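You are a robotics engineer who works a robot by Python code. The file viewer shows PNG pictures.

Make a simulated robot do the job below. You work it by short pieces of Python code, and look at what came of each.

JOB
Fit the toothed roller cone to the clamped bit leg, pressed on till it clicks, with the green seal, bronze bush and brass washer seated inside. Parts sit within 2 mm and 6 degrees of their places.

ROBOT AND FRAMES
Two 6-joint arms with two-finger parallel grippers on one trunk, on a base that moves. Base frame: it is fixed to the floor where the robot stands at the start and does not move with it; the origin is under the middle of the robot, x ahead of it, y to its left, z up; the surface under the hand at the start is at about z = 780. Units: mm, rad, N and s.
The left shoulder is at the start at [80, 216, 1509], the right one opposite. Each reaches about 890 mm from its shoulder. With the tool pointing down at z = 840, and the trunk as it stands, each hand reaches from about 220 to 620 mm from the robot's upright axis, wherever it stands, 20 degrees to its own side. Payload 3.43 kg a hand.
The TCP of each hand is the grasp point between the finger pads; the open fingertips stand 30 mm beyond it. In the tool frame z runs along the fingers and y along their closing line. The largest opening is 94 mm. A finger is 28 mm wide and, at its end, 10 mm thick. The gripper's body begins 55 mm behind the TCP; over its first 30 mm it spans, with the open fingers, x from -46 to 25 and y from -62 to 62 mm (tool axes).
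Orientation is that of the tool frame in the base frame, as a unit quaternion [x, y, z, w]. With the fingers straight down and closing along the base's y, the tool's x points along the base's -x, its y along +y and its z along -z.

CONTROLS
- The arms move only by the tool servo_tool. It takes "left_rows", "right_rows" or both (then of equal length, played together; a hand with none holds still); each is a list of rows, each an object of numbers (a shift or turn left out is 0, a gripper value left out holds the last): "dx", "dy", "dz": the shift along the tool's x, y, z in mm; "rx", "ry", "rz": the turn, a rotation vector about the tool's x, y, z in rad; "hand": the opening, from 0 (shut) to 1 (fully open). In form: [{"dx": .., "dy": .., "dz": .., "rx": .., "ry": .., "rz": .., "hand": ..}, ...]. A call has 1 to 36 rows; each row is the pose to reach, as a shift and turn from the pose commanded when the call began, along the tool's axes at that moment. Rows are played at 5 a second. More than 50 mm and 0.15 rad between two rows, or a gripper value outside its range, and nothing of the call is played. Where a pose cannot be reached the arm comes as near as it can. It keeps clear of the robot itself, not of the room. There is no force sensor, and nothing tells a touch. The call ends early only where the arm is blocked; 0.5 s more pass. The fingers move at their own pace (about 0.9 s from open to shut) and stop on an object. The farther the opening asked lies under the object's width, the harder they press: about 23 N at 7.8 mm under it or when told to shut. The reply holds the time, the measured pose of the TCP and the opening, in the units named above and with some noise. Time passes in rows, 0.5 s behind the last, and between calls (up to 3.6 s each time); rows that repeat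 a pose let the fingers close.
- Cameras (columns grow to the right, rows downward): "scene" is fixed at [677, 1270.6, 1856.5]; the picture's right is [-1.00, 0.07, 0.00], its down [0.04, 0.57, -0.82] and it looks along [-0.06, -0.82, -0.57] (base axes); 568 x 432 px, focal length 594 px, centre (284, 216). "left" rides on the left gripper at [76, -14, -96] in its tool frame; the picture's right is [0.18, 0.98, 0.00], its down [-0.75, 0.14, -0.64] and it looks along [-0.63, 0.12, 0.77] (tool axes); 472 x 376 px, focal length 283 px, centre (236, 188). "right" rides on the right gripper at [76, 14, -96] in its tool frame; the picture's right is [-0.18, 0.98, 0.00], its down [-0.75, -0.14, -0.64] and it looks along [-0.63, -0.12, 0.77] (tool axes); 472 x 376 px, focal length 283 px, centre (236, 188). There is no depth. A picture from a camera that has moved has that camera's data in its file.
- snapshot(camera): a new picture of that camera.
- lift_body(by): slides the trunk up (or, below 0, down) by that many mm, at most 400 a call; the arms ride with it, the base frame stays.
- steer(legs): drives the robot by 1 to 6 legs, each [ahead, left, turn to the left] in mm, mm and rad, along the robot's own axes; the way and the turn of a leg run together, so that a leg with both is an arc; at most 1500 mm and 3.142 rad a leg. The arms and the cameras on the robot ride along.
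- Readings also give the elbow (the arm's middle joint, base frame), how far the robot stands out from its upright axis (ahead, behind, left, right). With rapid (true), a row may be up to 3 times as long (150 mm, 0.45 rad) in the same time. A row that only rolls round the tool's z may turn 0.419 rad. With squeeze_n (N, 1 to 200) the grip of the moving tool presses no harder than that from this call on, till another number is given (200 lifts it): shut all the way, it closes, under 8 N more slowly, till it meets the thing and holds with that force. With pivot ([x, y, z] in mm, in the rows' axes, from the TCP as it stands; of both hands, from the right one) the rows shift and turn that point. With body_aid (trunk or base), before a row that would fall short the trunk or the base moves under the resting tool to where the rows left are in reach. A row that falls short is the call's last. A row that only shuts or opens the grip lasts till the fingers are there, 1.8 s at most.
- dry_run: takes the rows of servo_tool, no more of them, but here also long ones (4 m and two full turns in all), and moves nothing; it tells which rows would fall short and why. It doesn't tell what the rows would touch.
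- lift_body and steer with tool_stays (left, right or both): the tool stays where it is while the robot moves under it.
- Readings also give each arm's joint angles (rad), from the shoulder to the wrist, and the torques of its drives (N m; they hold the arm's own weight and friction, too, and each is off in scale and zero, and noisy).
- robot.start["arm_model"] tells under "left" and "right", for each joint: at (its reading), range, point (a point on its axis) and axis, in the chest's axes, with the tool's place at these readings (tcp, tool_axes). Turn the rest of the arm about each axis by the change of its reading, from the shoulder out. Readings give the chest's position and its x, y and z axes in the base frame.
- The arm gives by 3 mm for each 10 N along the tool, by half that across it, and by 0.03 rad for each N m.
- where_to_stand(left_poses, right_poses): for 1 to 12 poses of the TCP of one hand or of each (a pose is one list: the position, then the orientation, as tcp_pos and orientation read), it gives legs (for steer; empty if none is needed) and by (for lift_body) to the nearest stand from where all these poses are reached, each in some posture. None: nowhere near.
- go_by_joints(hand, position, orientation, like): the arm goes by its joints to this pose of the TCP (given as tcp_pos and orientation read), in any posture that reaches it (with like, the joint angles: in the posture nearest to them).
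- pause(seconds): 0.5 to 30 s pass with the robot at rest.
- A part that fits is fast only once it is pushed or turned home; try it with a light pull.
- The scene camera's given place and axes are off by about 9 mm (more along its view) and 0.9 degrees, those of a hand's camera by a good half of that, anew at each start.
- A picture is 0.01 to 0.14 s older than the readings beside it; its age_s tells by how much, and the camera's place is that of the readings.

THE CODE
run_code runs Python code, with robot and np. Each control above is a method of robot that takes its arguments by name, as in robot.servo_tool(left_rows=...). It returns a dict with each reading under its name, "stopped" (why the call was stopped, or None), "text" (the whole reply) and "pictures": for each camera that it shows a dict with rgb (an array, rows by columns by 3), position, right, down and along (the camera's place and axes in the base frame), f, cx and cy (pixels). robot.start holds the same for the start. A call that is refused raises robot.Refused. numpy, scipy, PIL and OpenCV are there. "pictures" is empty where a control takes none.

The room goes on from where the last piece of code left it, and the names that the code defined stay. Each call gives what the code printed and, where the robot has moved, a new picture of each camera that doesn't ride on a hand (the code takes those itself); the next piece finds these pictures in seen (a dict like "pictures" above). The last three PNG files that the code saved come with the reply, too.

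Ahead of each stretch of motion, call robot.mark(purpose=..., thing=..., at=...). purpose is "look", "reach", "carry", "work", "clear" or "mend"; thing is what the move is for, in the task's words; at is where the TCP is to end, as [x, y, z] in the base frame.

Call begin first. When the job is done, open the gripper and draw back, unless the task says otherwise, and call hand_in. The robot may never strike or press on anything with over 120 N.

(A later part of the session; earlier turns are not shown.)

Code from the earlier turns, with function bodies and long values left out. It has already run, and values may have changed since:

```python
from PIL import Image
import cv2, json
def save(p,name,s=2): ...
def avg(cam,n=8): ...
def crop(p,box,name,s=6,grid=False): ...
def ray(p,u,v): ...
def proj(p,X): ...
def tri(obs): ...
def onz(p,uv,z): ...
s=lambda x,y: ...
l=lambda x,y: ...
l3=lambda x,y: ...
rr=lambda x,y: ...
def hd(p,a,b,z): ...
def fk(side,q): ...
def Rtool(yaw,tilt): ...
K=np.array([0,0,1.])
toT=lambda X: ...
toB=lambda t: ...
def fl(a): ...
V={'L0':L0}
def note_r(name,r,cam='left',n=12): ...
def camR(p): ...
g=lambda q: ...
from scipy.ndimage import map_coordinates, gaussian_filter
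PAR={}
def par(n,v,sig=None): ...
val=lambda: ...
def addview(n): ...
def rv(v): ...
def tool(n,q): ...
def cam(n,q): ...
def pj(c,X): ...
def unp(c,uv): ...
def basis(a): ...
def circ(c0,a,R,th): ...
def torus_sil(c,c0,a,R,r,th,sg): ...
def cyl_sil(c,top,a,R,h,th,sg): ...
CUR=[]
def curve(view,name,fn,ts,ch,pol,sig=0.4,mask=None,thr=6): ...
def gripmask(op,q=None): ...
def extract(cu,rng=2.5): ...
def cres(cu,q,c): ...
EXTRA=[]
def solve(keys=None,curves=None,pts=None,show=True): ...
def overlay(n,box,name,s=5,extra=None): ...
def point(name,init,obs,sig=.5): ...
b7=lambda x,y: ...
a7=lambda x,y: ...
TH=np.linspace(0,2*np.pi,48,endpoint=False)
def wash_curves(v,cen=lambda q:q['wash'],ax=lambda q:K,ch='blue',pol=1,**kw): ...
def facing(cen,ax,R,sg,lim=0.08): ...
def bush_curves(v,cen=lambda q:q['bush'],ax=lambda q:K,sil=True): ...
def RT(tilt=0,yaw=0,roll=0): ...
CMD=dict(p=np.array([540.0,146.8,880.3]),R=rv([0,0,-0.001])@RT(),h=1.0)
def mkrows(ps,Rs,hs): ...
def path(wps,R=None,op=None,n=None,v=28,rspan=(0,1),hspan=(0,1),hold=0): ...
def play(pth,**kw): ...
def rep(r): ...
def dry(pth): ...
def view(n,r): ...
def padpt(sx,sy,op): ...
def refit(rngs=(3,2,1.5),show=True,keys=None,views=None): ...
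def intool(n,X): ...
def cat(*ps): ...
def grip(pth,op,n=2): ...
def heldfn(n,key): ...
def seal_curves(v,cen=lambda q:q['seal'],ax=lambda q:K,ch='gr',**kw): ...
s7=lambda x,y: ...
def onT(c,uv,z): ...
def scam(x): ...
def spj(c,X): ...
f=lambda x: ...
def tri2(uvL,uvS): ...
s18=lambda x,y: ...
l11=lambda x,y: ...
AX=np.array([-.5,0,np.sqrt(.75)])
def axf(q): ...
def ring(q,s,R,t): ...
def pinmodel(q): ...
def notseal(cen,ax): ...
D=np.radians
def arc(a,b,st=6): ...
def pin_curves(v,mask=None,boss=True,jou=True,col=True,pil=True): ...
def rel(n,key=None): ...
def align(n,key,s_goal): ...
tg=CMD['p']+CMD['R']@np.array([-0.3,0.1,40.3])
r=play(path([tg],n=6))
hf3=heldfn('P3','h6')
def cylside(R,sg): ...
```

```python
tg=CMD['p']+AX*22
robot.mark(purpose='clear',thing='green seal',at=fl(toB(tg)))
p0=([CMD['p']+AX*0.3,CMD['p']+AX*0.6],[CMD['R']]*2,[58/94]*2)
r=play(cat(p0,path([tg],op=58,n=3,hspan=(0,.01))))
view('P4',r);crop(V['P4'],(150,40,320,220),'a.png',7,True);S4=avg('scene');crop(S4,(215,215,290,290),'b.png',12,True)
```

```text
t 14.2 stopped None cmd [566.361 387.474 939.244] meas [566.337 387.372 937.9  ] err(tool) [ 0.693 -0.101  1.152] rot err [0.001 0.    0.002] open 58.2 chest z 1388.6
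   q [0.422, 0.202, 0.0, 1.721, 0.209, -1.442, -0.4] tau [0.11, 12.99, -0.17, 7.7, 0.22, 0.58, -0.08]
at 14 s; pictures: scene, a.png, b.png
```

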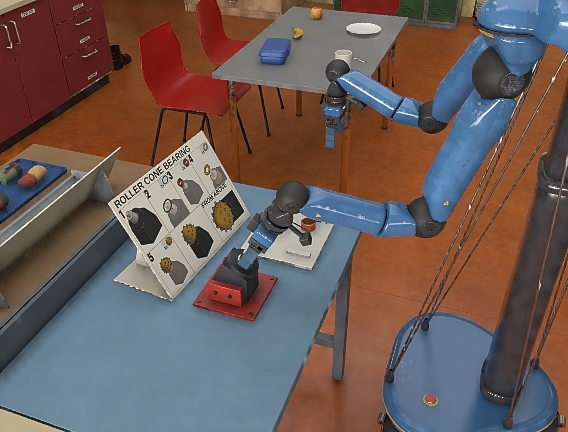

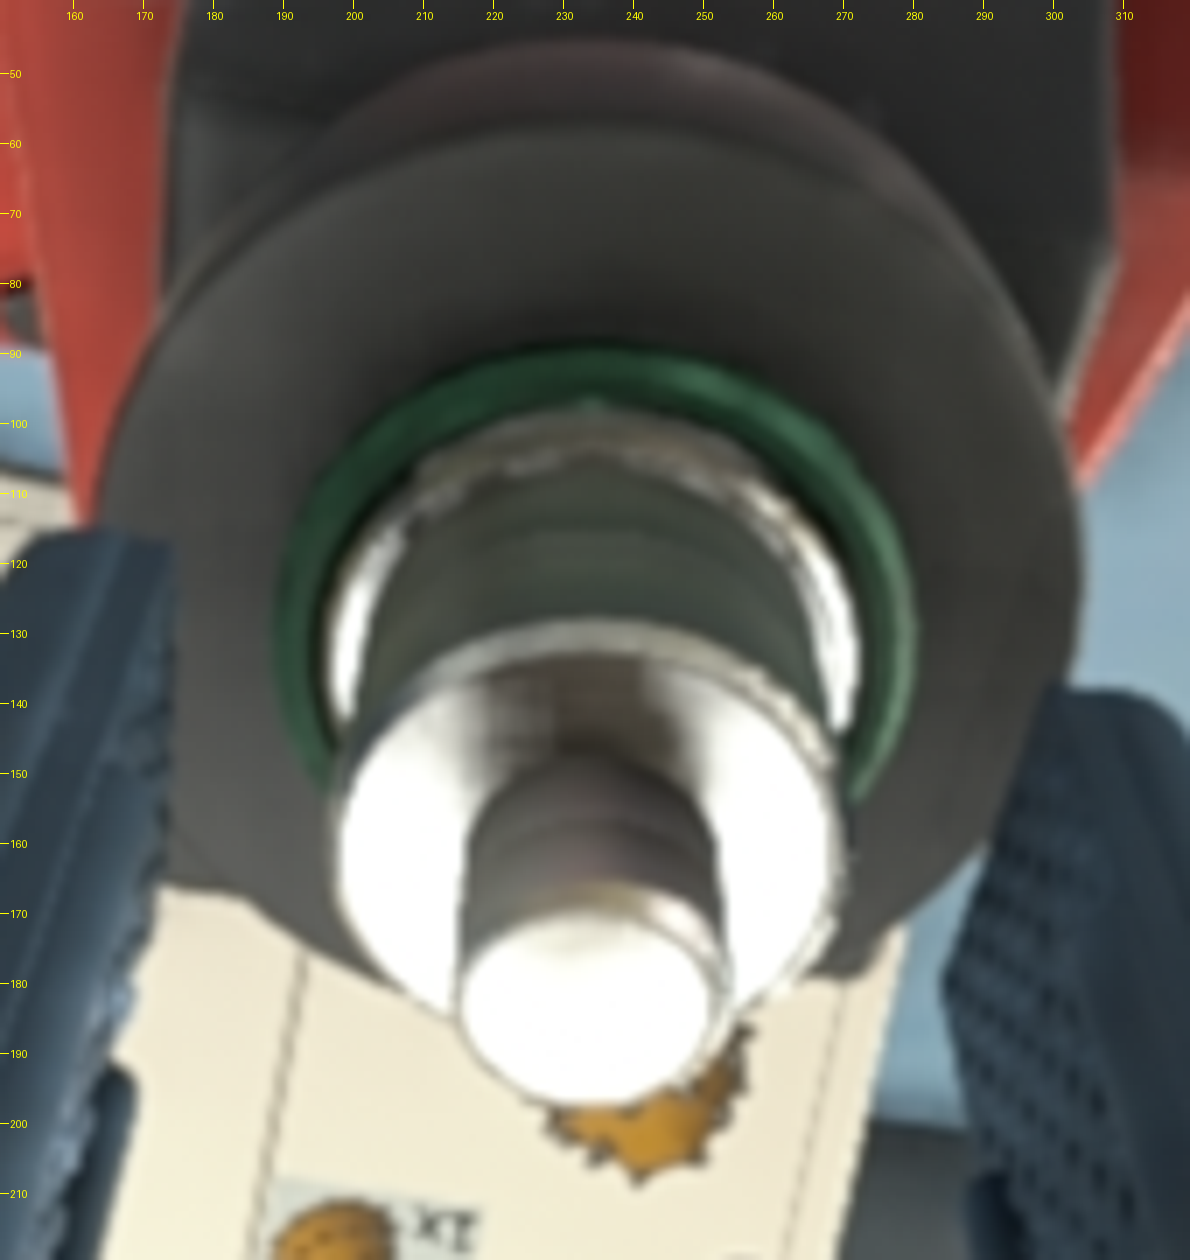

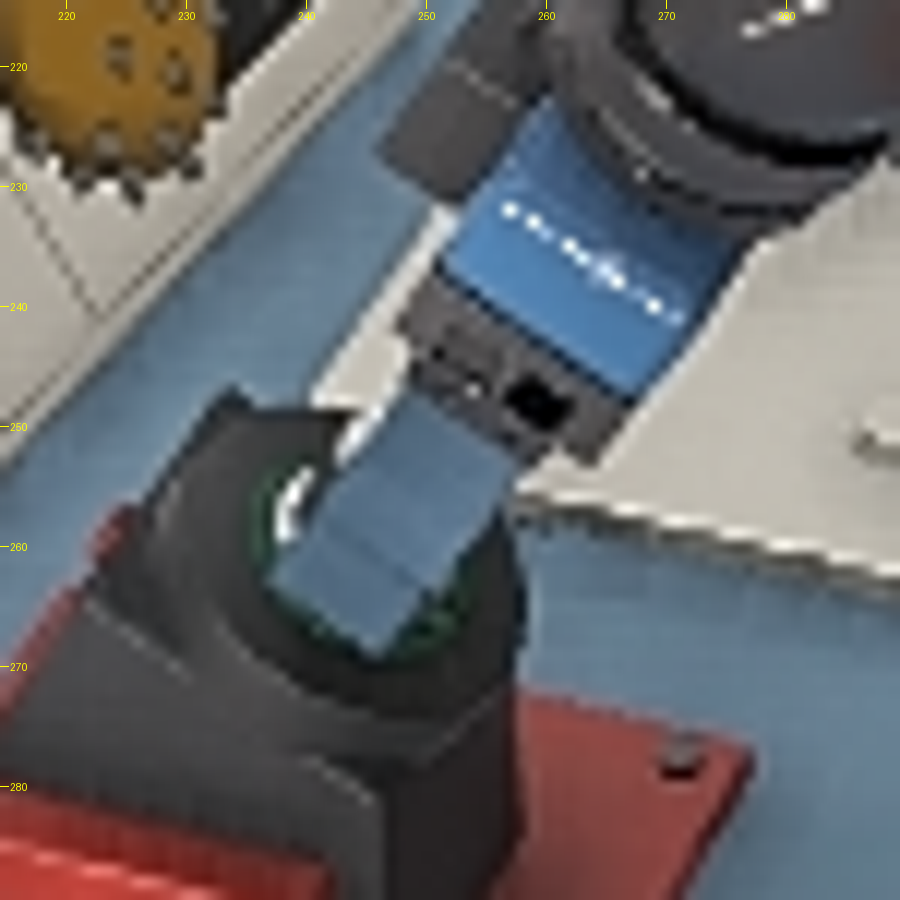

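```python
def onpin(key):
    def cen(q):
        e1,e2,a=basis(axf(q));k=q[key];return q['boss']+k[0]*e1+k[1]*e2+k[2]*a
    def ax(q):
        e1,e2,a=basis(axf(q));k=q[key+'a'];v=a+k[0]*e1+k[1]*e2;return v/np.linalg.norm(v)
    return cen,ax
par('sp',[-.5,0,2.5],[.7,.7,5]);par('spa',[0,0],0.06)
sp=onpin('sp')
curve('P4','seal_o',lambda q,c,t:torus_sil(c,sp[0](q),sp[1](q),*q['sealR'],t,1),arc(66,300),'gr',1,thr=3)
curve('P4','seal_i',lambda q,c,t:torus_sil(c,sp[0](q),sp[1](q),*q['sealR'],t,-1),arc(80,280),'gr',-1,thr=3)
def pin_close(v,mask=None,boss=True,jou=True):
    if boss:
        curve(v,'boss_n',lambda q,c,t:ring(q,0,q['bossR2'][0],t),arc(140,240),'grey',1,thr=3,mask=mask)
        curve(v,'boss_s',lambda q,c,t:ring(q,0,q['bossR'][0],t),np.r_[arc(40,115,4),arc(248,285,4),arc(-40,-24,4)],'red',-1,mask=mask)
    if jou:
        curve(v,'jou_n',lambda q,c,t:ring(q,q['jou'][1],q['jou'][0],t),arc(125,205),'grey',1,mask=mask)
    curve(v,'pil_s1',cylside(lambda q:q['pil2'][0],1),np.arange(33,43,1.5),'grey',0,mask=mask)
    curve(v,'pil_s2',cylside(lambda q:q['pil2'][0],-1),np.arange(33,43,1.5),'grey',0,mask=mask)
    curve(v,'pil_n',lambda q,c,t:ring(q,q['pil2'][1],q['pil2'][0],t),arc(140,200,10),'grey',1,mask=mask)
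pin_close('P4')
CUR[:]=[c for c in CUR if c['name']!='jou_f']
refit(views=['P4'],rngs=(3,2,1.5),show=['m','sp','boss','axis','jou','pil','vp_P'])
rel('P4')
e1,e2,a=basis(axf(val()));q=val()
overlay('P4',(150,40,320,220),'a.png',7,np.concatenate([torus_sil(cam('P4',q),q['boss']+2.1*a-.5*e1,a,*q['sealR'],TH,sg) for sg in (1,-1)]))
```

```text
mR [-8.822  4.965  6.33 ] +- [1.75  2.546 1.932]
mp [-0.385  0.184  4.957] +- [0.555 0.32  0.903]
vp_P1 [-0.588 -0.008 -0.042] +- [0.379 0.349 0.389]
boss [591.024 386.41  894.255] +- [0.86  0.361 0.712]
axis [ 0.521 -0.018] +- [0.005 0.005]
bossR [39.379] +- [0.143]
jou [17.948 29.659] +- [0.164 0.536]
pil [ 7.514 46.262] +- [0.081 0.461]
vp_P2 [ 0.009  0.409 -0.109] +- [0.37  0.324 0.375]
bossR2 [38.857] +- [0.144]
vp_P3 [-0.148 -0.107 -0.042] +- [0.371 0.328 0.364]
pil2 [ 8.721 44.884] +- [0.046 0.476]
jou2 [16.553 31.065] +- [0.193 0.54 ]
vp_P4 [ 0.236 -0.162  0.135] +- [0.355 0.324 0.346]
sp [-0.921  0.401  4.895] +- [0.387 0.128 0.764]
spa [ 0.006 -0.013] +- [0.028 0.018]
P4 seal_o 39 0.31; P4 seal_i 28 0.97; P4 boss_n 12 0.17; P4 boss_s 17 0.35; P4 jou_n 14 0.31; P4 pil_s1 7 0.14; P4 pil_s2 7 0.13; P4 pil_n 6 0.22; cost 126.62055905922523
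axis in tool [-0.002  0.006 -1.   ] boss in tool [-0.237 -0.212 50.684] jtop [-0.294 -0.035 21.026]
at 14 s; pictures: a.png
```

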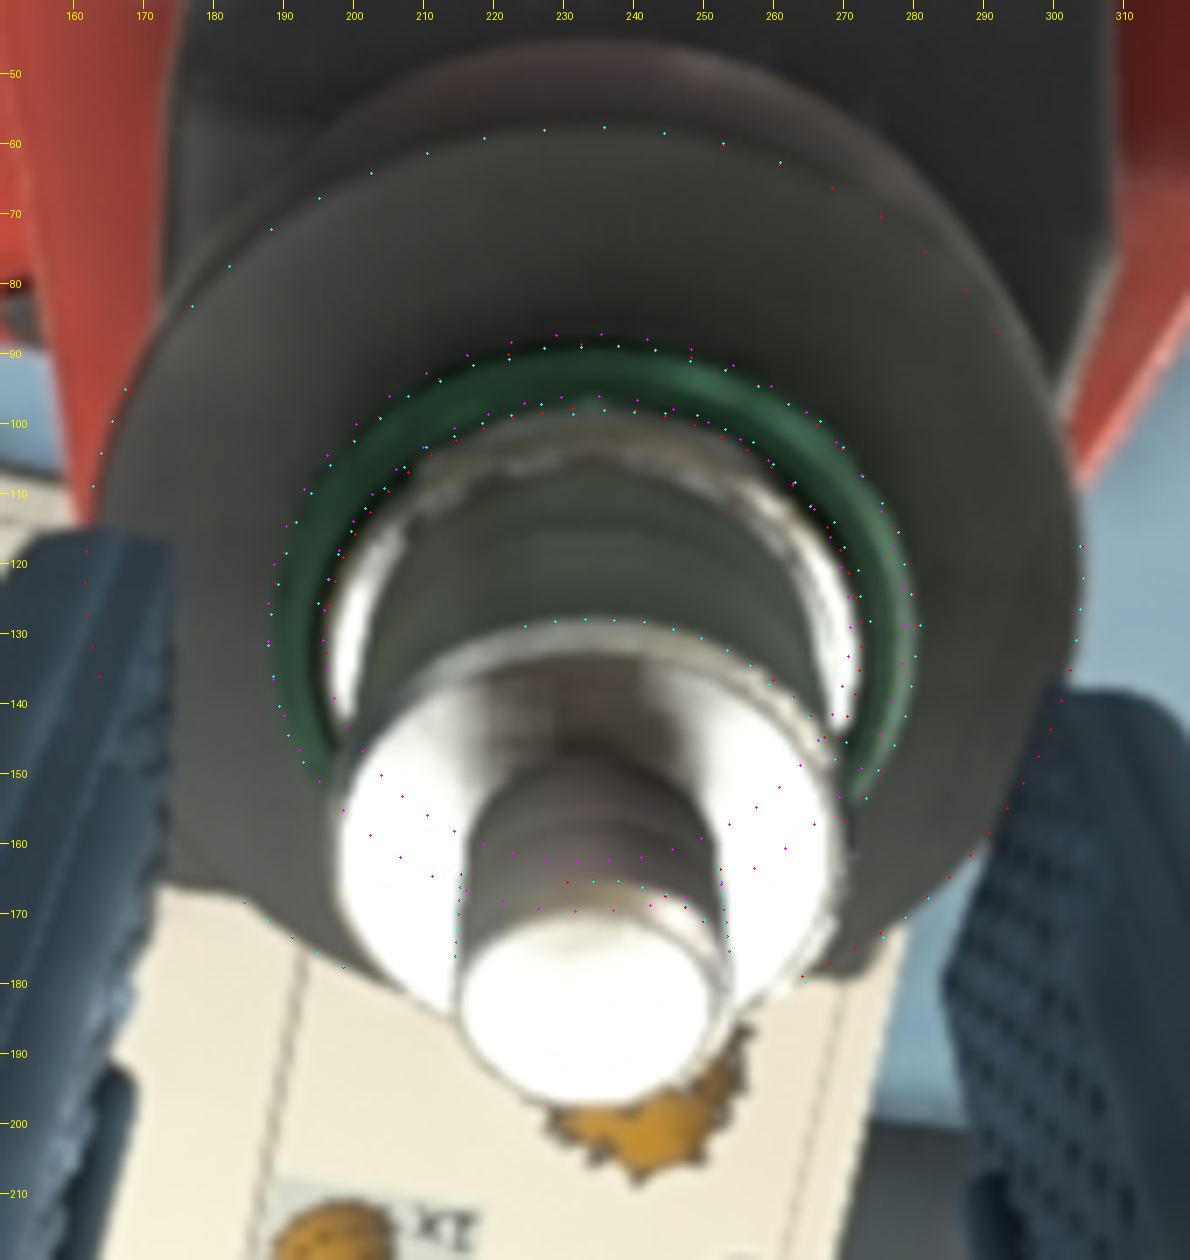

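```python
def unwrap(n,Rr=(14,45),s=0,ths=(150,210),gain=None):
    q=val();c=cam(n,q);Rs=np.arange(Rr[1],Rr[0],-.05);t=D(np.arange(ths[0],ths[1],.25))
    P=np.stack([pj(c,ring(q,s,R,t)) for R in Rs])
    return np.stack([map_coordinates(V[n]['img'][...,k],[P[...,1]-.5,P[...,0]-.5],order=3) for k in range(3)],-1),Rs
from PIL import ImageDraw
ims=[]
for n in ['L0','P1','P2','P3','P4']:
    im,Rs=unwrap(n,(8,45));im=Image.fromarray((255*np.clip(im/170,0,1)**.7).astype(np.uint8));d=ImageDraw.Draw(im)
    for R in range(10,45,2): y=(45-R)/.05;d.line([(0,y),(10,y)],fill=(255,255,0));d.text((12,y-5),str(R),fill=(255,255,0))
    d.text((100,5),n,fill=(255,255,0));ims.append(np.array(im))
    c=cam(n,val());e1,e2,a=basis(axf(val()));dd=c[1]-val()['boss'];print(n,dd@e1,dd@e2,dd@a)
Image.fromarray(np.hstack(ims)).save('a.png')
def enh(n,box,name,s=10,top=170):
    p=dict(V[n]);p['rgb']=(255*np.clip(V[n]['img']/top,0,1)**.7).astype(np.uint8);crop(p,box,name,s,True)
enh('P2',(190,70,280,130),'b.png',14);enh('P4',(180,80,290,160),'c.png',12)
```

```text
L0 -93.63394103196525 -79.20681389113489 280.09913340657056
P1 -74.9270138856831 -14.798030563819953 198.9311645129076
P2 -75.61941351618151 -15.231616117861057 160.20374202390957
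P3 -75.14555689967777 -14.558827854194275 121.8877019605036
P4 -76.14415645851271 -14.639784109472691 141.49711711878393
at 14 s; pictures: a.png, b.png, c.png
```

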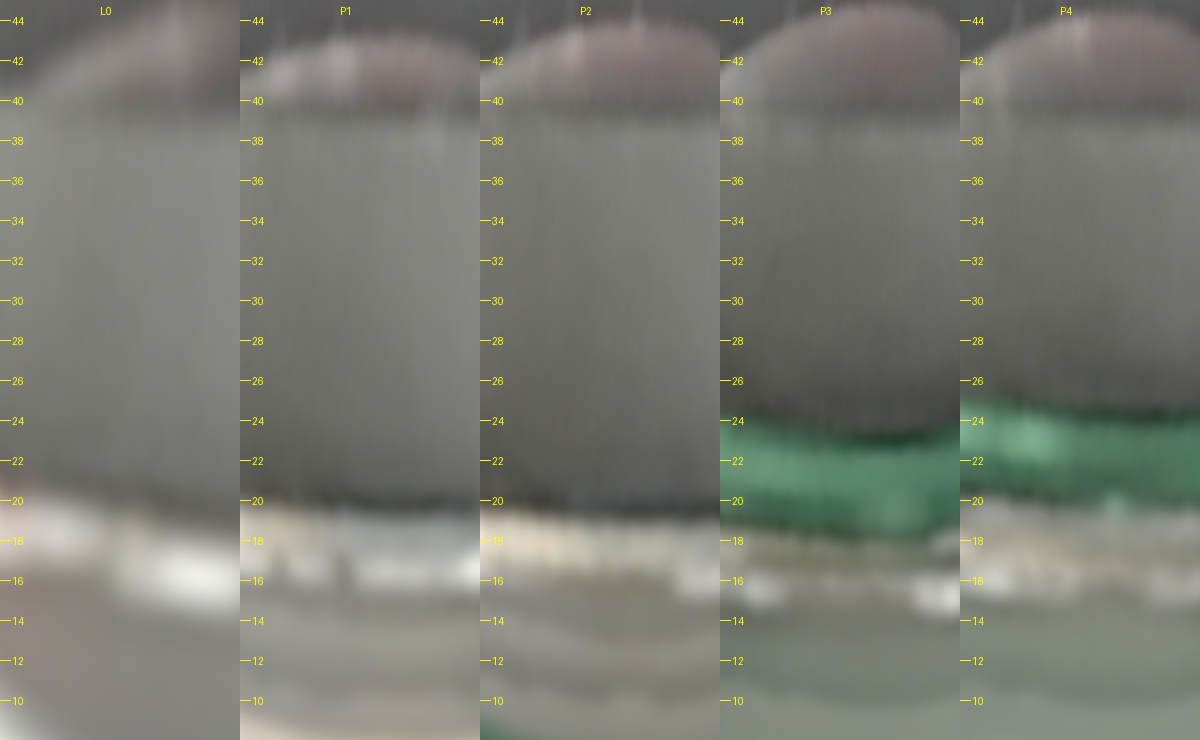

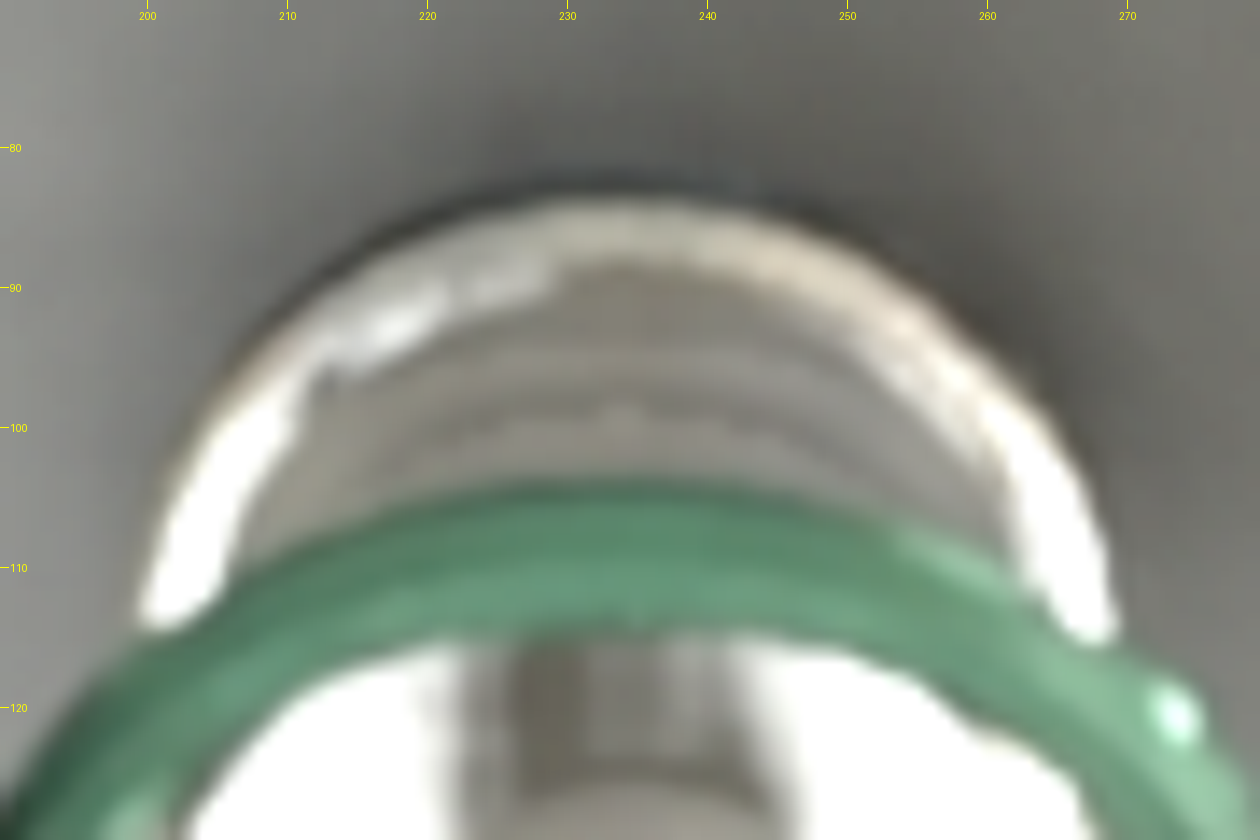

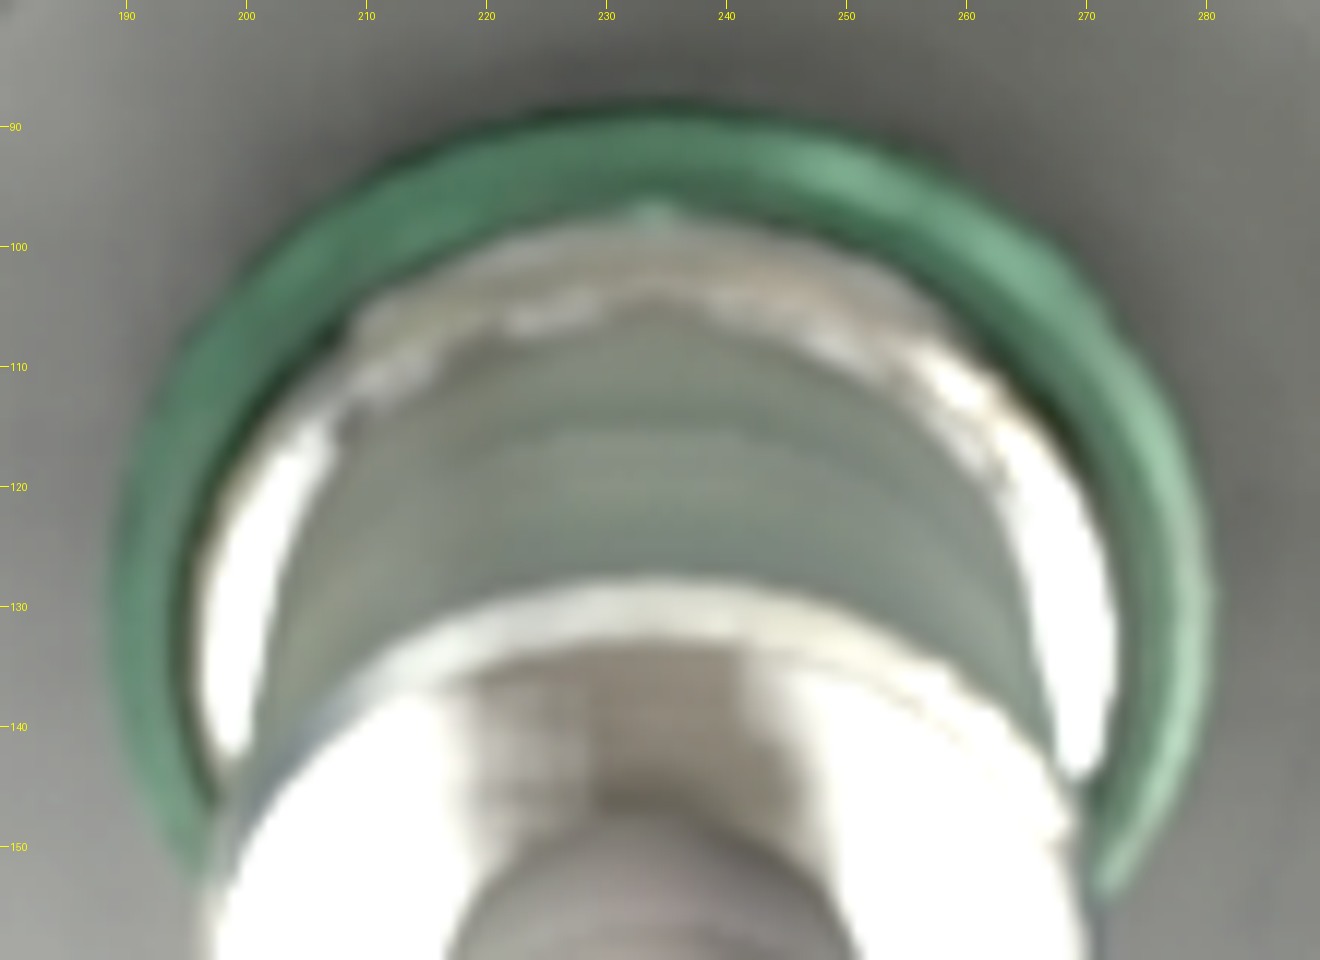

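```python
CUR[:]=[c for c in CUR if not (c['view'] in('P3','P4') and c['name'].startswith('seal'))]
for k in ['sp','spa','h6','h6a','col']: PAR.pop(k)
q=val();c2=cam('L2',q)
print('empty rail',onT(c2,l3(128,261),797),onT(c2,l3(72,256),797),'bush',q['bush'])
def pinmodel(q):
    t=np.linspace(0,6.283,70)
    return np.concatenate([ring(q,0,q['bossR'][0],t),ring(q,q['jou'][1],q['jou'][0],t),ring(q,q['pil'][1],q['pil'][0],t)])
tg=np.array([q['bush'][0],q['bush'][1],858.])
p1=CMD['p']+AX*45
pth=path([p1,[530,300,975],[527,130,905],tg],R=RT(),op=56,rspan=(.12,.85),v=33)
dry(pth)
robot.mark(purpose='reach',thing='bronze bush',at=fl(toB([tg[0],tg[1],830])))
r=play(pth)
view('B1',r);save(V['B1'],'a.png',3)
```

```text
empty rail [547.714  28.306 797.   ] [548.585  17.319 797.   ] bush [526.602  65.243 813.259]
every row is in reach
t 17.5 stopped None cmd [526.602  65.243 858.   ] meas [528.102  66.052 855.2  ] err(tool) [-1.5    0.808  2.8  ] rot err [-0.005 -0.003  0.002] open 56.2 chest z 1388.6
   q [-0.323, 0.326, 0.0, 1.374, -0.005, -1.696, 0.323] tau [0.68, 14.24, -0.48, 7.71, 0.12, 0.04, -0.15]
at 17 s; pictures: scene, a.png
```

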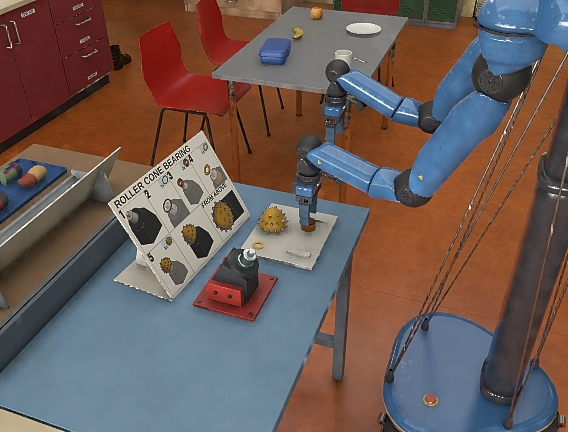

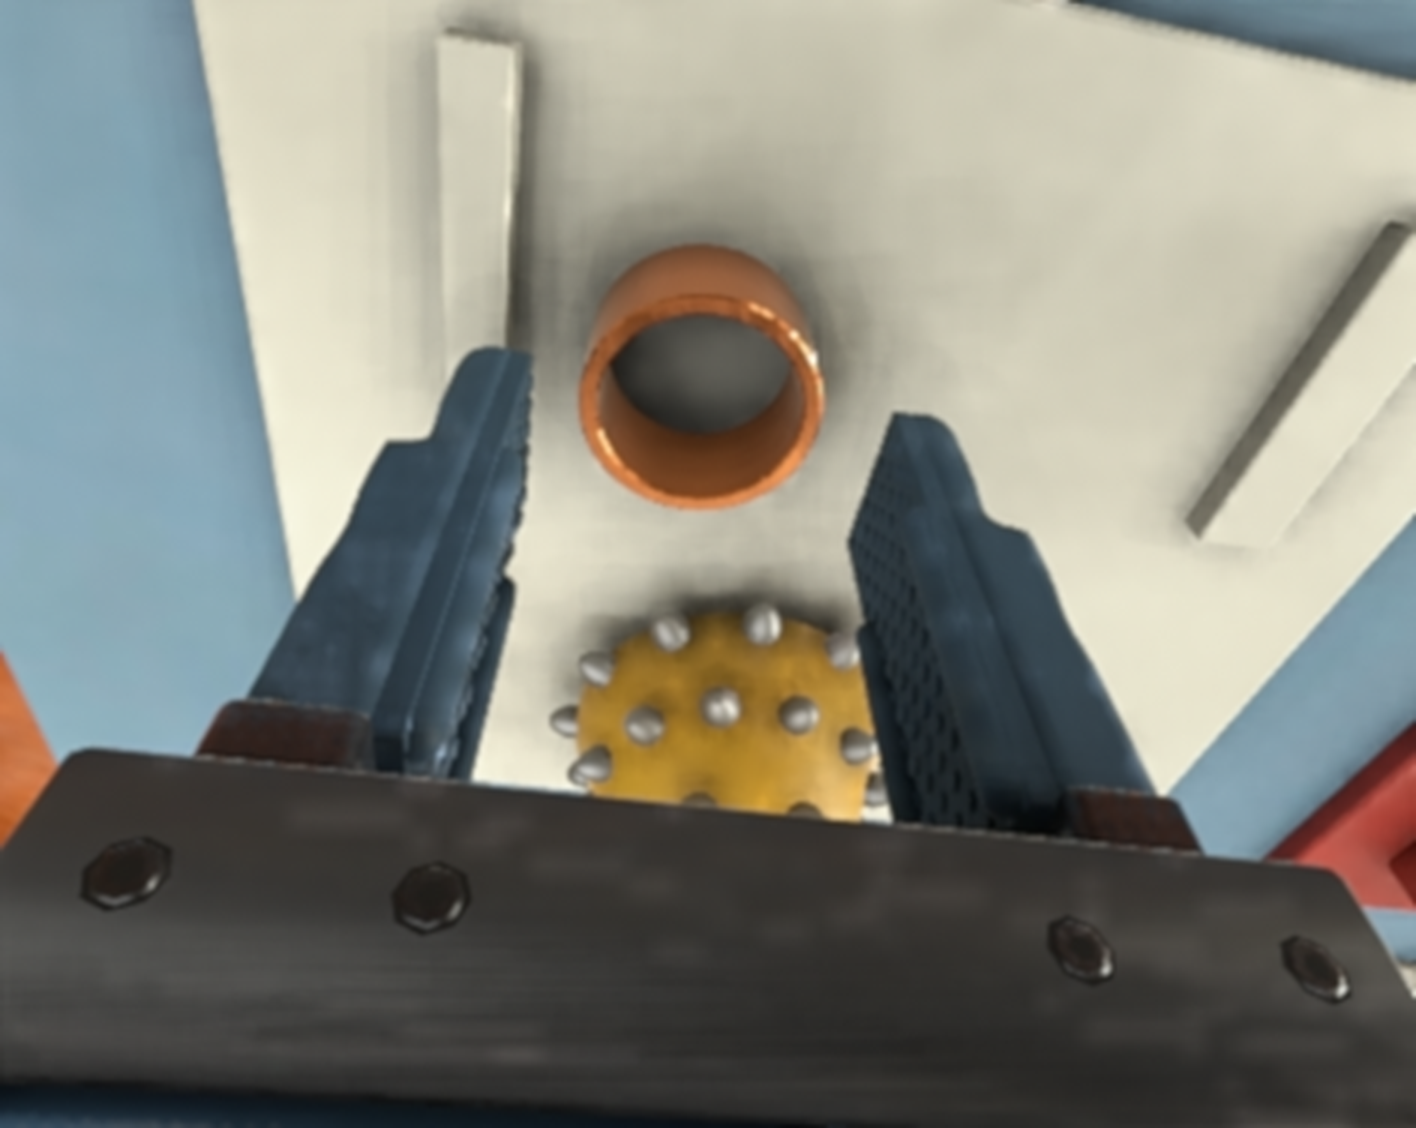

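```python
p=avg('left',12)
print(V['B1']['position'],p['position'],cv2.phaseCorrelate(g(V['B1'])[10:190,180:280],g(p)[10:190,180:280]),V['B1']['t'])
def bush_curves2(v,cen=lambda q:q['bush'],ax=lambda q:K,**kw):
    curve(v,'bush_so',lambda q,c,t:cyl_sil(c,cen(q),ax(q),q['bushR'][0],q['bushR'][2],t,1),TH,'blue',-1,**kw)
    curve(v,'bush_si',lambda q,c,t:cyl_sil(c,cen(q),ax(q),q['bushR'][1],q['bushR'][2],t,-1),TH,'red',-1,**kw)
for v in ['L1','L2','L3','B1']:
    CUR[:]=[c for c in CUR if not(c['view']==v and c['name'] in('bush_to','bush_ti') and v=='L3')]
    bush_curves2(v)
point('railn2',None,dict(B1=l3(1412,231)),1.5)
refit(views=['B1','L2'],rngs=(3,2,1.5),show=['m','bush','vp_B'])
print('bush in tool',intool('B1',val()['bush']))
overlay('B1',(170,60,300,190),'a.png',8)
```

```text
[ 432.9 -135.7  951.7] [ 432.9 -135.7  951.7] ((-0.027953440062930213, -0.022674768294919545), 0.9408238160875109) [527.516  65.802 855.515]
Traceback (most recent call last):
  File "code31", line 11, in <module>
    refit(views=['B1','L2'],rngs=(3,2,1.5),show=['m','bush','vp_B'])
    ~~~~~^^^^^^^^^^^^^^^^^^^^^^^^^^^^^^^^^^^^^^^^^^^^^^^^^^^^^^^^^^^
  File "code15", line 15, in refit
    s_=solve(keys=keys,show=show if rng==rngs[-1] else False)
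  File "code11", line 83, in solve
    x0=np.concatenate([q0[k] for k in keys]);s=least_squares(f,x0,x_scale=sc,max_nfev=25)
                                               ~~~~~~~~~~~~~^^^^^^^^^^^^^^^^^^^^^^^^^^^^^
  File "code11", line 76, in f
    if len(cu['tt']):
           ~~^^^^^^
KeyError: 'tt'
at 17 s; pictures: none, as the robot has not moved
```

```python
def refit(rngs=(3,2,1.5),show=True,keys=None,views=None):
    cs=[c for c in CUR if views is None or c['view'] in views or 'tt' not in c]
    for i,rng in enumerate(rngs):
        for cu in cs: extract(cu,rng)
        s_=solve(keys=keys,show=show if i==len(rngs)-1 else False)
    for cu in cs: 
        if views and cu['view'] in views and len(cu['tt']): print(cu['view'],cu['name'],len(cu['tt']),np.round(np.sqrt(np.mean(cres(cu,val(),cam(cu['view'],val()))**2)),2),end='; ')
    print('cost',s_.cost)
refit(views=['B1','L2'],rngs=(3,2,1.5),show=['m','bush','vp_B'])
print('bush in tool',intool('B1',val()['bush']))
overlay('B1',(170,60,300,190),'a.png',8)
```

```text
mR [-7.863  5.026  6.866] +- [1.675 2.566 1.843]
mp [-0.383  0.344  4.903] +- [0.555 0.309 0.905]
bush [526.568  65.286 813.32 ] +- [0.629 0.43  0.971]
bushR [21.596 18.641 23.589] +- [0.098 0.069 0.205]
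vp_B1 [ 0.009 -0.125  0.009] +- [0.395 0.449 0.476]
L2 seal_o 48 0.18; L2 seal_i 44 0.5; L2 wash_o 47 0.18; L2 wash_i 48 0.35; L2 bush_to 18 0.61; L2 bush_ti 24 0.28; L2 bush_so 40 0.58; L2 bush_si 36 0.79; B1 bush_so 46 0.39; B1 bush_si 39 0.64; cost 117.58428409827448
bush in tool [ 1.017 -0.478 42.202]
at 17 s; pictures: a.png
```

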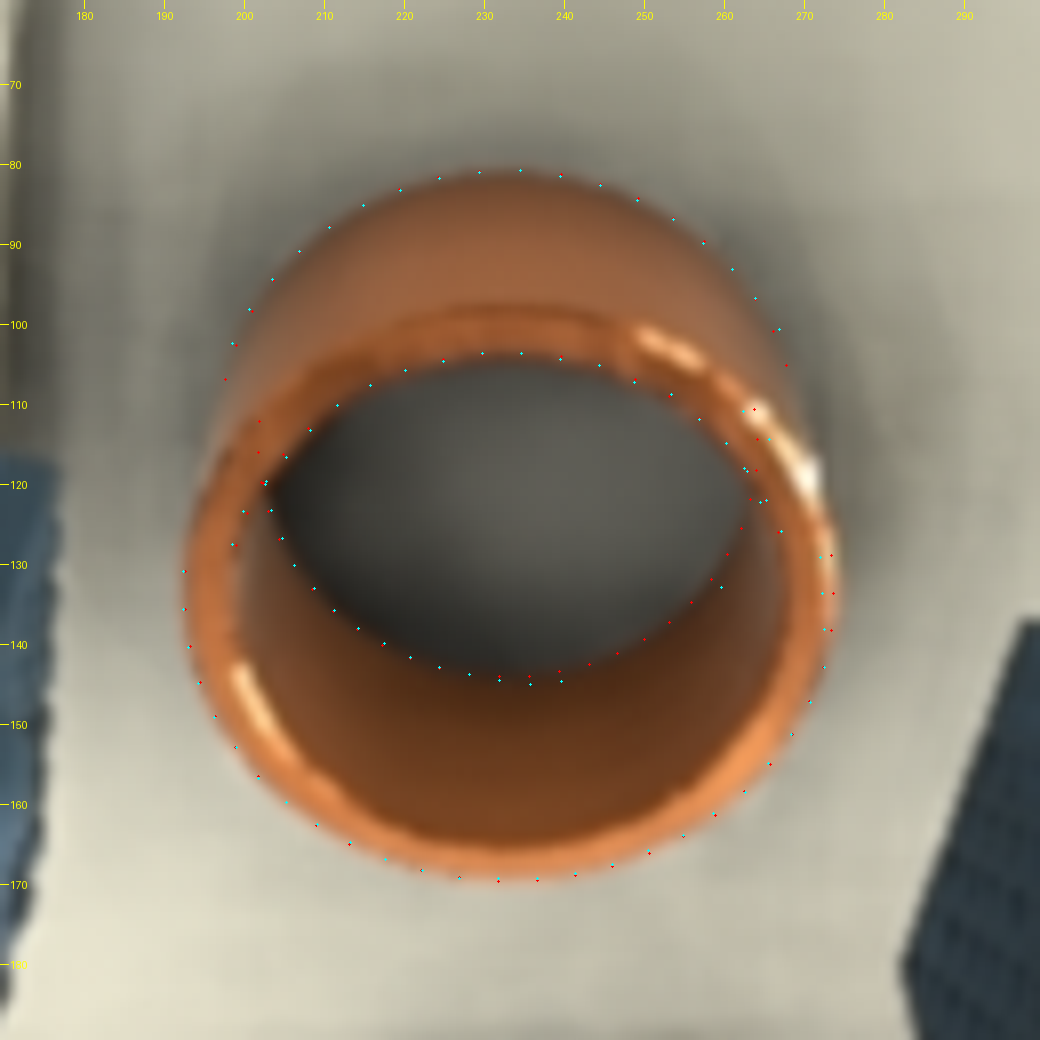

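```python
b=intool('B1',val()['bush'])
tg=CMD['p']+CMD['R']@(b*[.6,.6,1]-[0,0,15])
robot.mark(purpose='reach',thing='bronze bush',at=fl(toB(tg)))
r=play(grip(path([tg],op=51,n=4),34,3))
view('B2',r);crop(V['B2'],(150,60,320,230),'a.png',6,True)
```

```text
t 19.7 stopped None cmd [525.992  64.956 830.798] meas [525.663  64.643 828.8  ] err(tool) [ 0.328 -0.313  1.998] rot err [-0.004 -0.001  0.002] open 42.8 chest z 1388.6
   q [-0.325, 0.325, 0.0, 1.295, -0.003, -1.618, 0.325] tau [0.04, 14.72, -0.28, 7.35, 0.02, 0.13, -0.09]
at 20 s; pictures: scene, a.png
```

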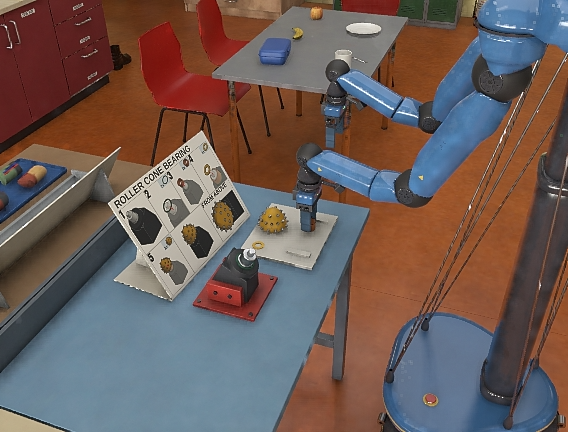

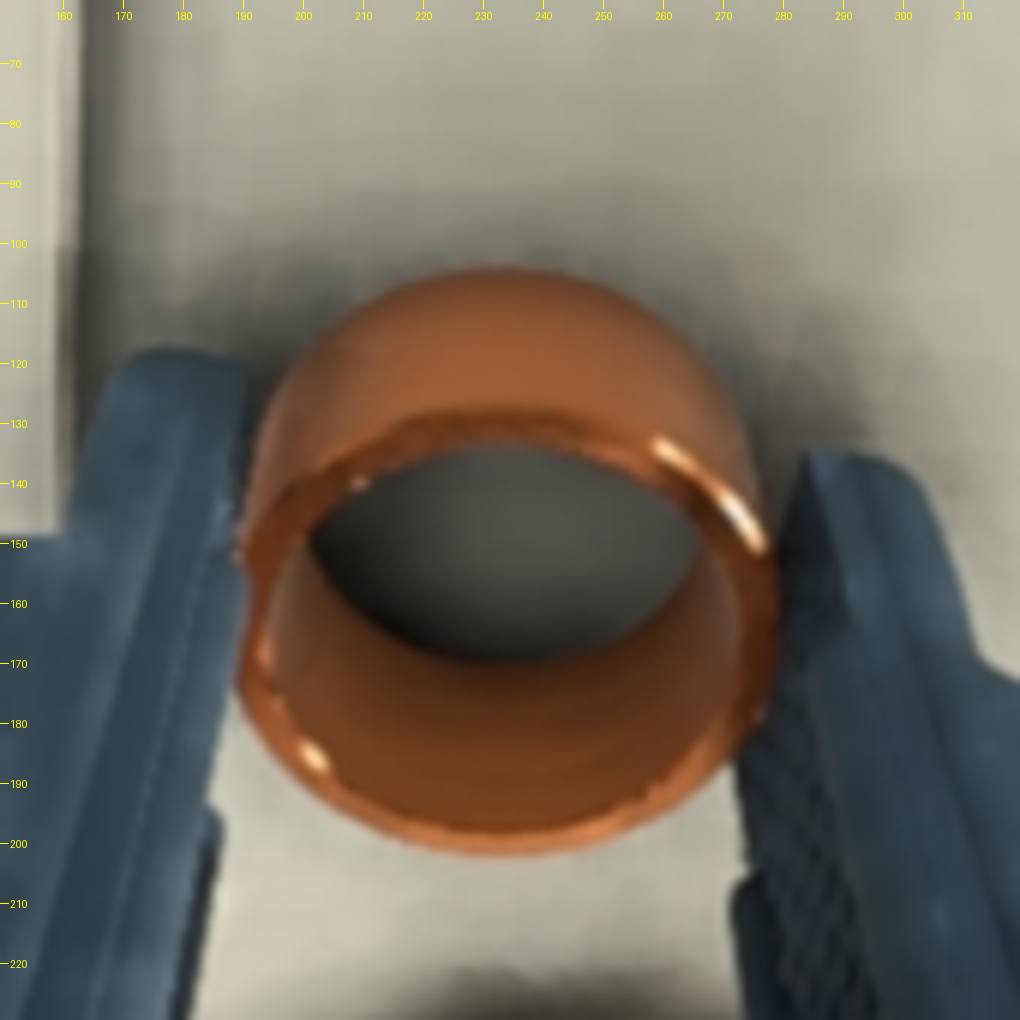

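```python
par('hb',[0.3,0,15.5]);par('hba',[0,0],0.02)
hb=heldfn('B2','hb');bush_curves2('B2',*hb)
point('rail2n',[480,28,797],dict(B1=l3(520,45)),1.)  if False else None
EXTRA.append(lambda q:np.array([(hb[0](q)[2]-q['bush'][2])/0.2,(hb[0](q)[0]-q['bush'][0])/0.4]))
refit(views=['B2'],rngs=(3,2,1.5),show=['hb','vp_B'])
overlay('B2',(150,60,320,230),'a.png',6)
q=val();AX=axf(q);print(AX)
RP=rv([0,0,-0.008])@RT(np.pi/6)
bot=q['hb']+[0,0,q['bushR'][2]]
tg=q['boss']+AX*56-RP@bot
print(tg)
pth=path([CMD['p']+[0,2,45],[524,190,945],[535,320,983],tg],R=RP,rspan=(.1,.9),v=33)
dry(pth)
robot.mark(purpose='carry',thing='bronze bush',at=fl(toB(q['boss']+AX*7-RP@bot)))
r=play(pth)
view('P5',r);crop(V['P5'],(150,20,320,220),'b.png',6,True)
```

```text
vp_B1 [ 0.016 -0.191 -0.134] +- [0.366 0.446 0.449]
vp_B2 [-0.046  0.     0.559] +- [0.453 0.7   0.456]
hb [-1.306  0.265 16.598] +- [0.566 0.191 0.92 ]
hba [-0.006  0.002] +- [0.005 0.007]
B2 bush_so 32 0.33; B2 bush_si 32 0.61; cost 123.24829230854291
[-0.498  0.009  0.867]
[542.046 386.823 976.854]
every row is in reach
t 22.9 stopped None cmd [542.046 386.823 976.854] meas [543.908 387.39  976.9  ] err(tool) [-1.631  0.581  0.889] rot err [0.003 0.006 0.004] open 42.8 chest z 1388.6
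   q [0.449, 0.183, 0.0, 1.876, 0.222, -1.585, -0.401] tau [-0.07, 12.19, -0.43, 8.01, 0.19, 0.69, -0.05]
at 23 s; pictures: scene, a.png, b.png
```

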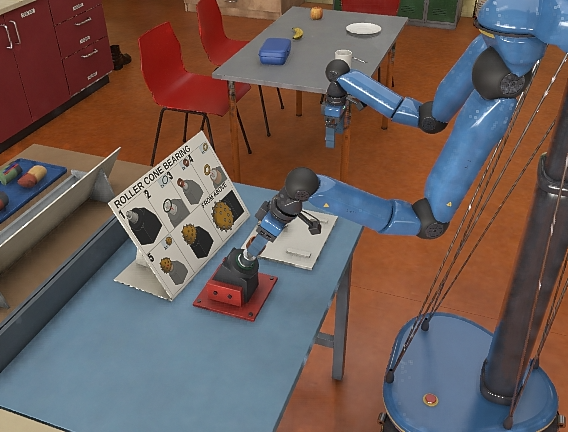

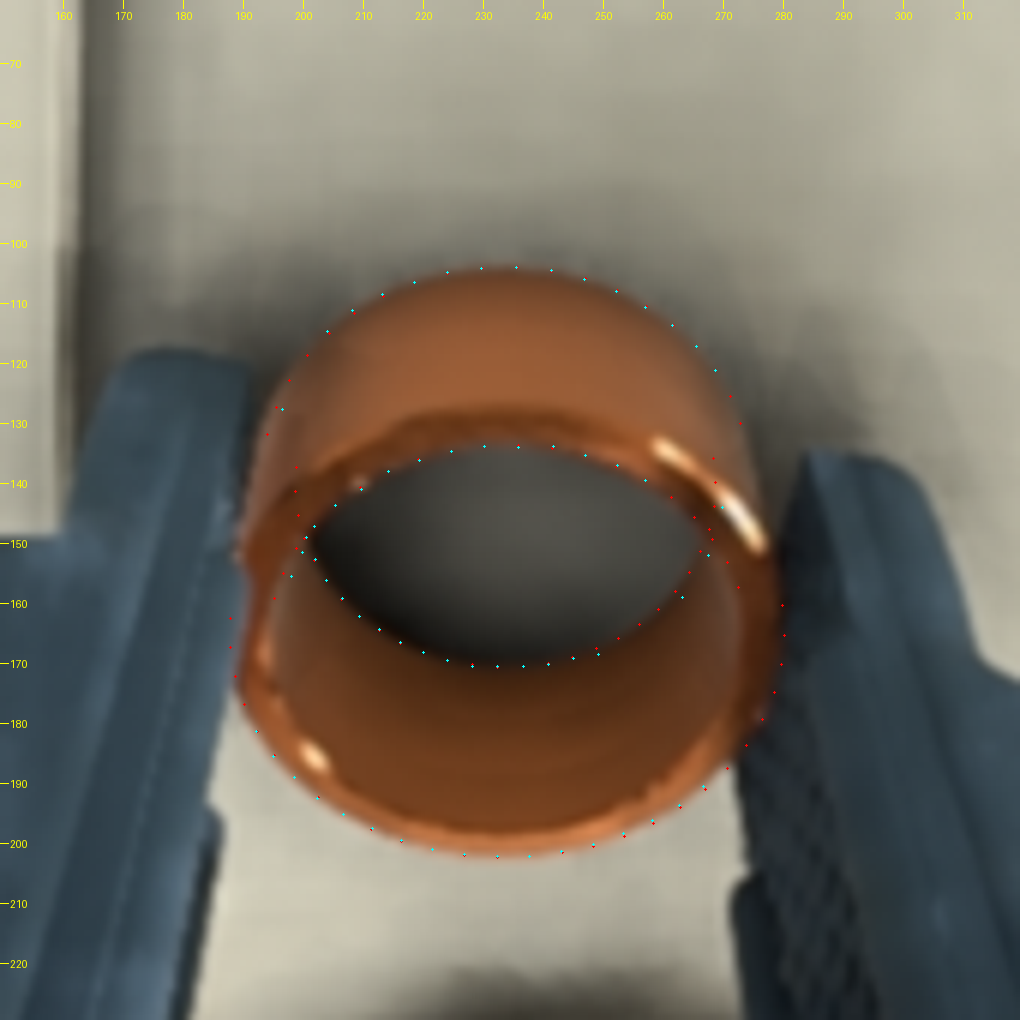

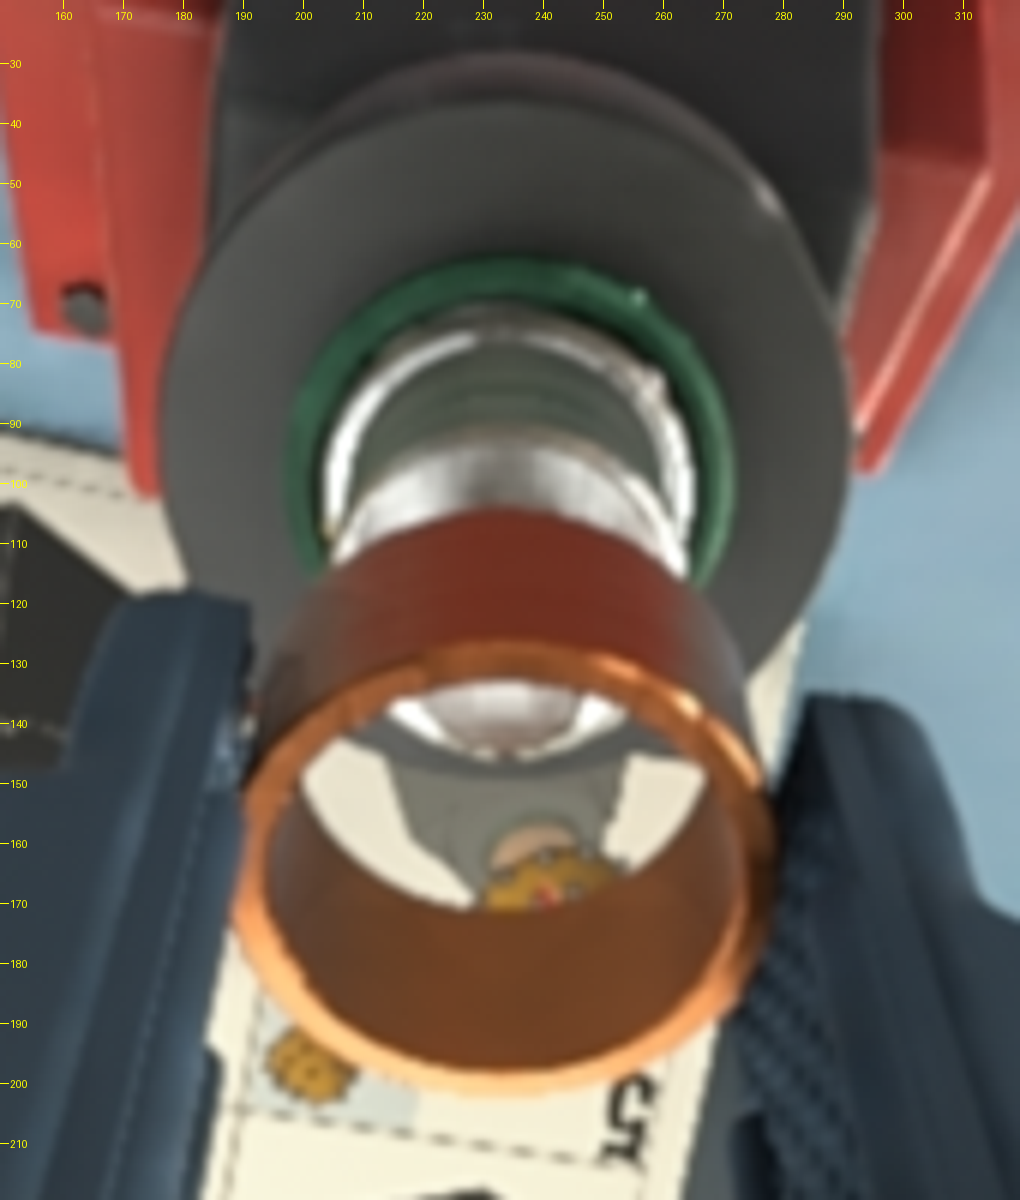

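```python
def notbush(cen,ax):
    def m(q,c,t,E):
        tt=np.linspace(0,6.283,60);X=circ(cen(q),ax(q),q['bushR'][0],tt)[0];P=np.concatenate([pj(c,X),pj(c,X-ax(q)*q['bushR'][2])]).astype(np.float32)
        h=cv2.convexHull(P);return np.array([cv2.pointPolygonTest(h,(float(x),float(y)),True)<-2.2 for x,y in E])
    return m
def held_bush(v,key):
    hf=heldfn(v,key);cen,ax=hf
    curve(v,'bush_so',lambda q,c,t:cyl_sil(c,cen(q),ax(q),q['bushR'][0],q['bushR'][2],t,1),np.r_[arc(-60,40),arc(140,220)],'blue',-1)
    curve(v,'bush_si',lambda q,c,t:cyl_sil(c,cen(q),ax(q),q['bushR'][1],q['bushR'][2],t,-1),np.r_[arc(-55,70),arc(130,240)],'blue',1)
    return notbush(*hf)
m5=held_bush('P5','hb')
def pin_far(v,m,jou=True):
    curve(v,'boss_n',lambda q,c,t:ring(q,0,q['bossR2'][0],t),arc(140,240),'grey',1,thr=3,mask=m)
    curve(v,'boss_s',lambda q,c,t:ring(q,0,q['bossR'][0],t),np.r_[arc(40,115,4),arc(248,290,4)],'red',-1,mask=m)
    if jou: curve(v,'jou_n',lambda q,c,t:ring(q,q['jou'][1],q['jou'][0],t),arc(135,205),'red',1,mask=m,sig=.6)
pin_far('P5',m5)
point('bolt3',[690,315.5,793],dict(P1=l3(493,196),P2=(150+43/6,20+345/6),P5=(150+84/6,20+312/6)),.7)
refit(views=['P5'],rngs=(3,2,1.5),show=['m','hb','vp_P5','boss','axis','bushR','jou','bolt'])
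def relb(n,key,h):
    q=val();cen,ax=heldfn(n,key);e1,e2,e3=basis(axf(q));E=np.stack([e1,e2,e3])
    print('bottom rel pin',E@(cen(q)-h*ax(q)-q['boss']),'top',E@(cen(q)-q['boss']),'tilt',E@ax(q));return E@(cen(q)-h*ax(q)-q['boss'])
rel('P5');d5=relb('P5','hb',val()['bushR'][2])
overlay('P5',(150,20,320,220),'b.png',6)
```

```text
mR [-8.062  4.955  6.929] +- [1.628 2.527 1.802]
mp [-0.377  0.324  4.915] +- [0.551 0.303 0.894]
bolt1 [547.515 315.314 793.637] +- [0.862 0.615 1.048]
bushR [21.618 18.646 23.53 ] +- [0.095 0.068 0.189]
boss [591.148 386.377 894.064] +- [0.845 0.329 0.684]
axis [ 0.522 -0.019] +- [0.005 0.004]
bossR [39.439] +- [0.136]
jou [17.984 29.818] +- [0.157 0.517]
bossR2 [38.875] +- [0.137]
jou2 [16.588 31.225] +- [0.186 0.522]
hb [-1.38   0.066 16.768] +- [0.545 0.176 0.886]
hba [-0.001 -0.004] +- [0.005 0.006]
vp_P5 [-0.155  0.03   0.317] +- [0.374 0.315 0.377]
bolt3 [679.588 315.887 803.259] +- [16.708  4.001 14.393]
P5 bush_so 26 0.4; P5 bush_si 38 0.46; P5 boss_n 13 0.13; P5 boss_s 24 0.17; P5 jou_n 11 0.15; cost 133.13891353532168
axis in tool [ 0.002  0.001 -1.   ] boss in tool [-0.622  0.178 95.977] jtop [-0.556  0.197 66.159]
bottom rel pin [ 0.866 -0.063 55.677] top [ 0.931 -0.169 79.207] tilt [ 0.003 -0.005  1.   ]
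at 23 s; pictures: b.png
```

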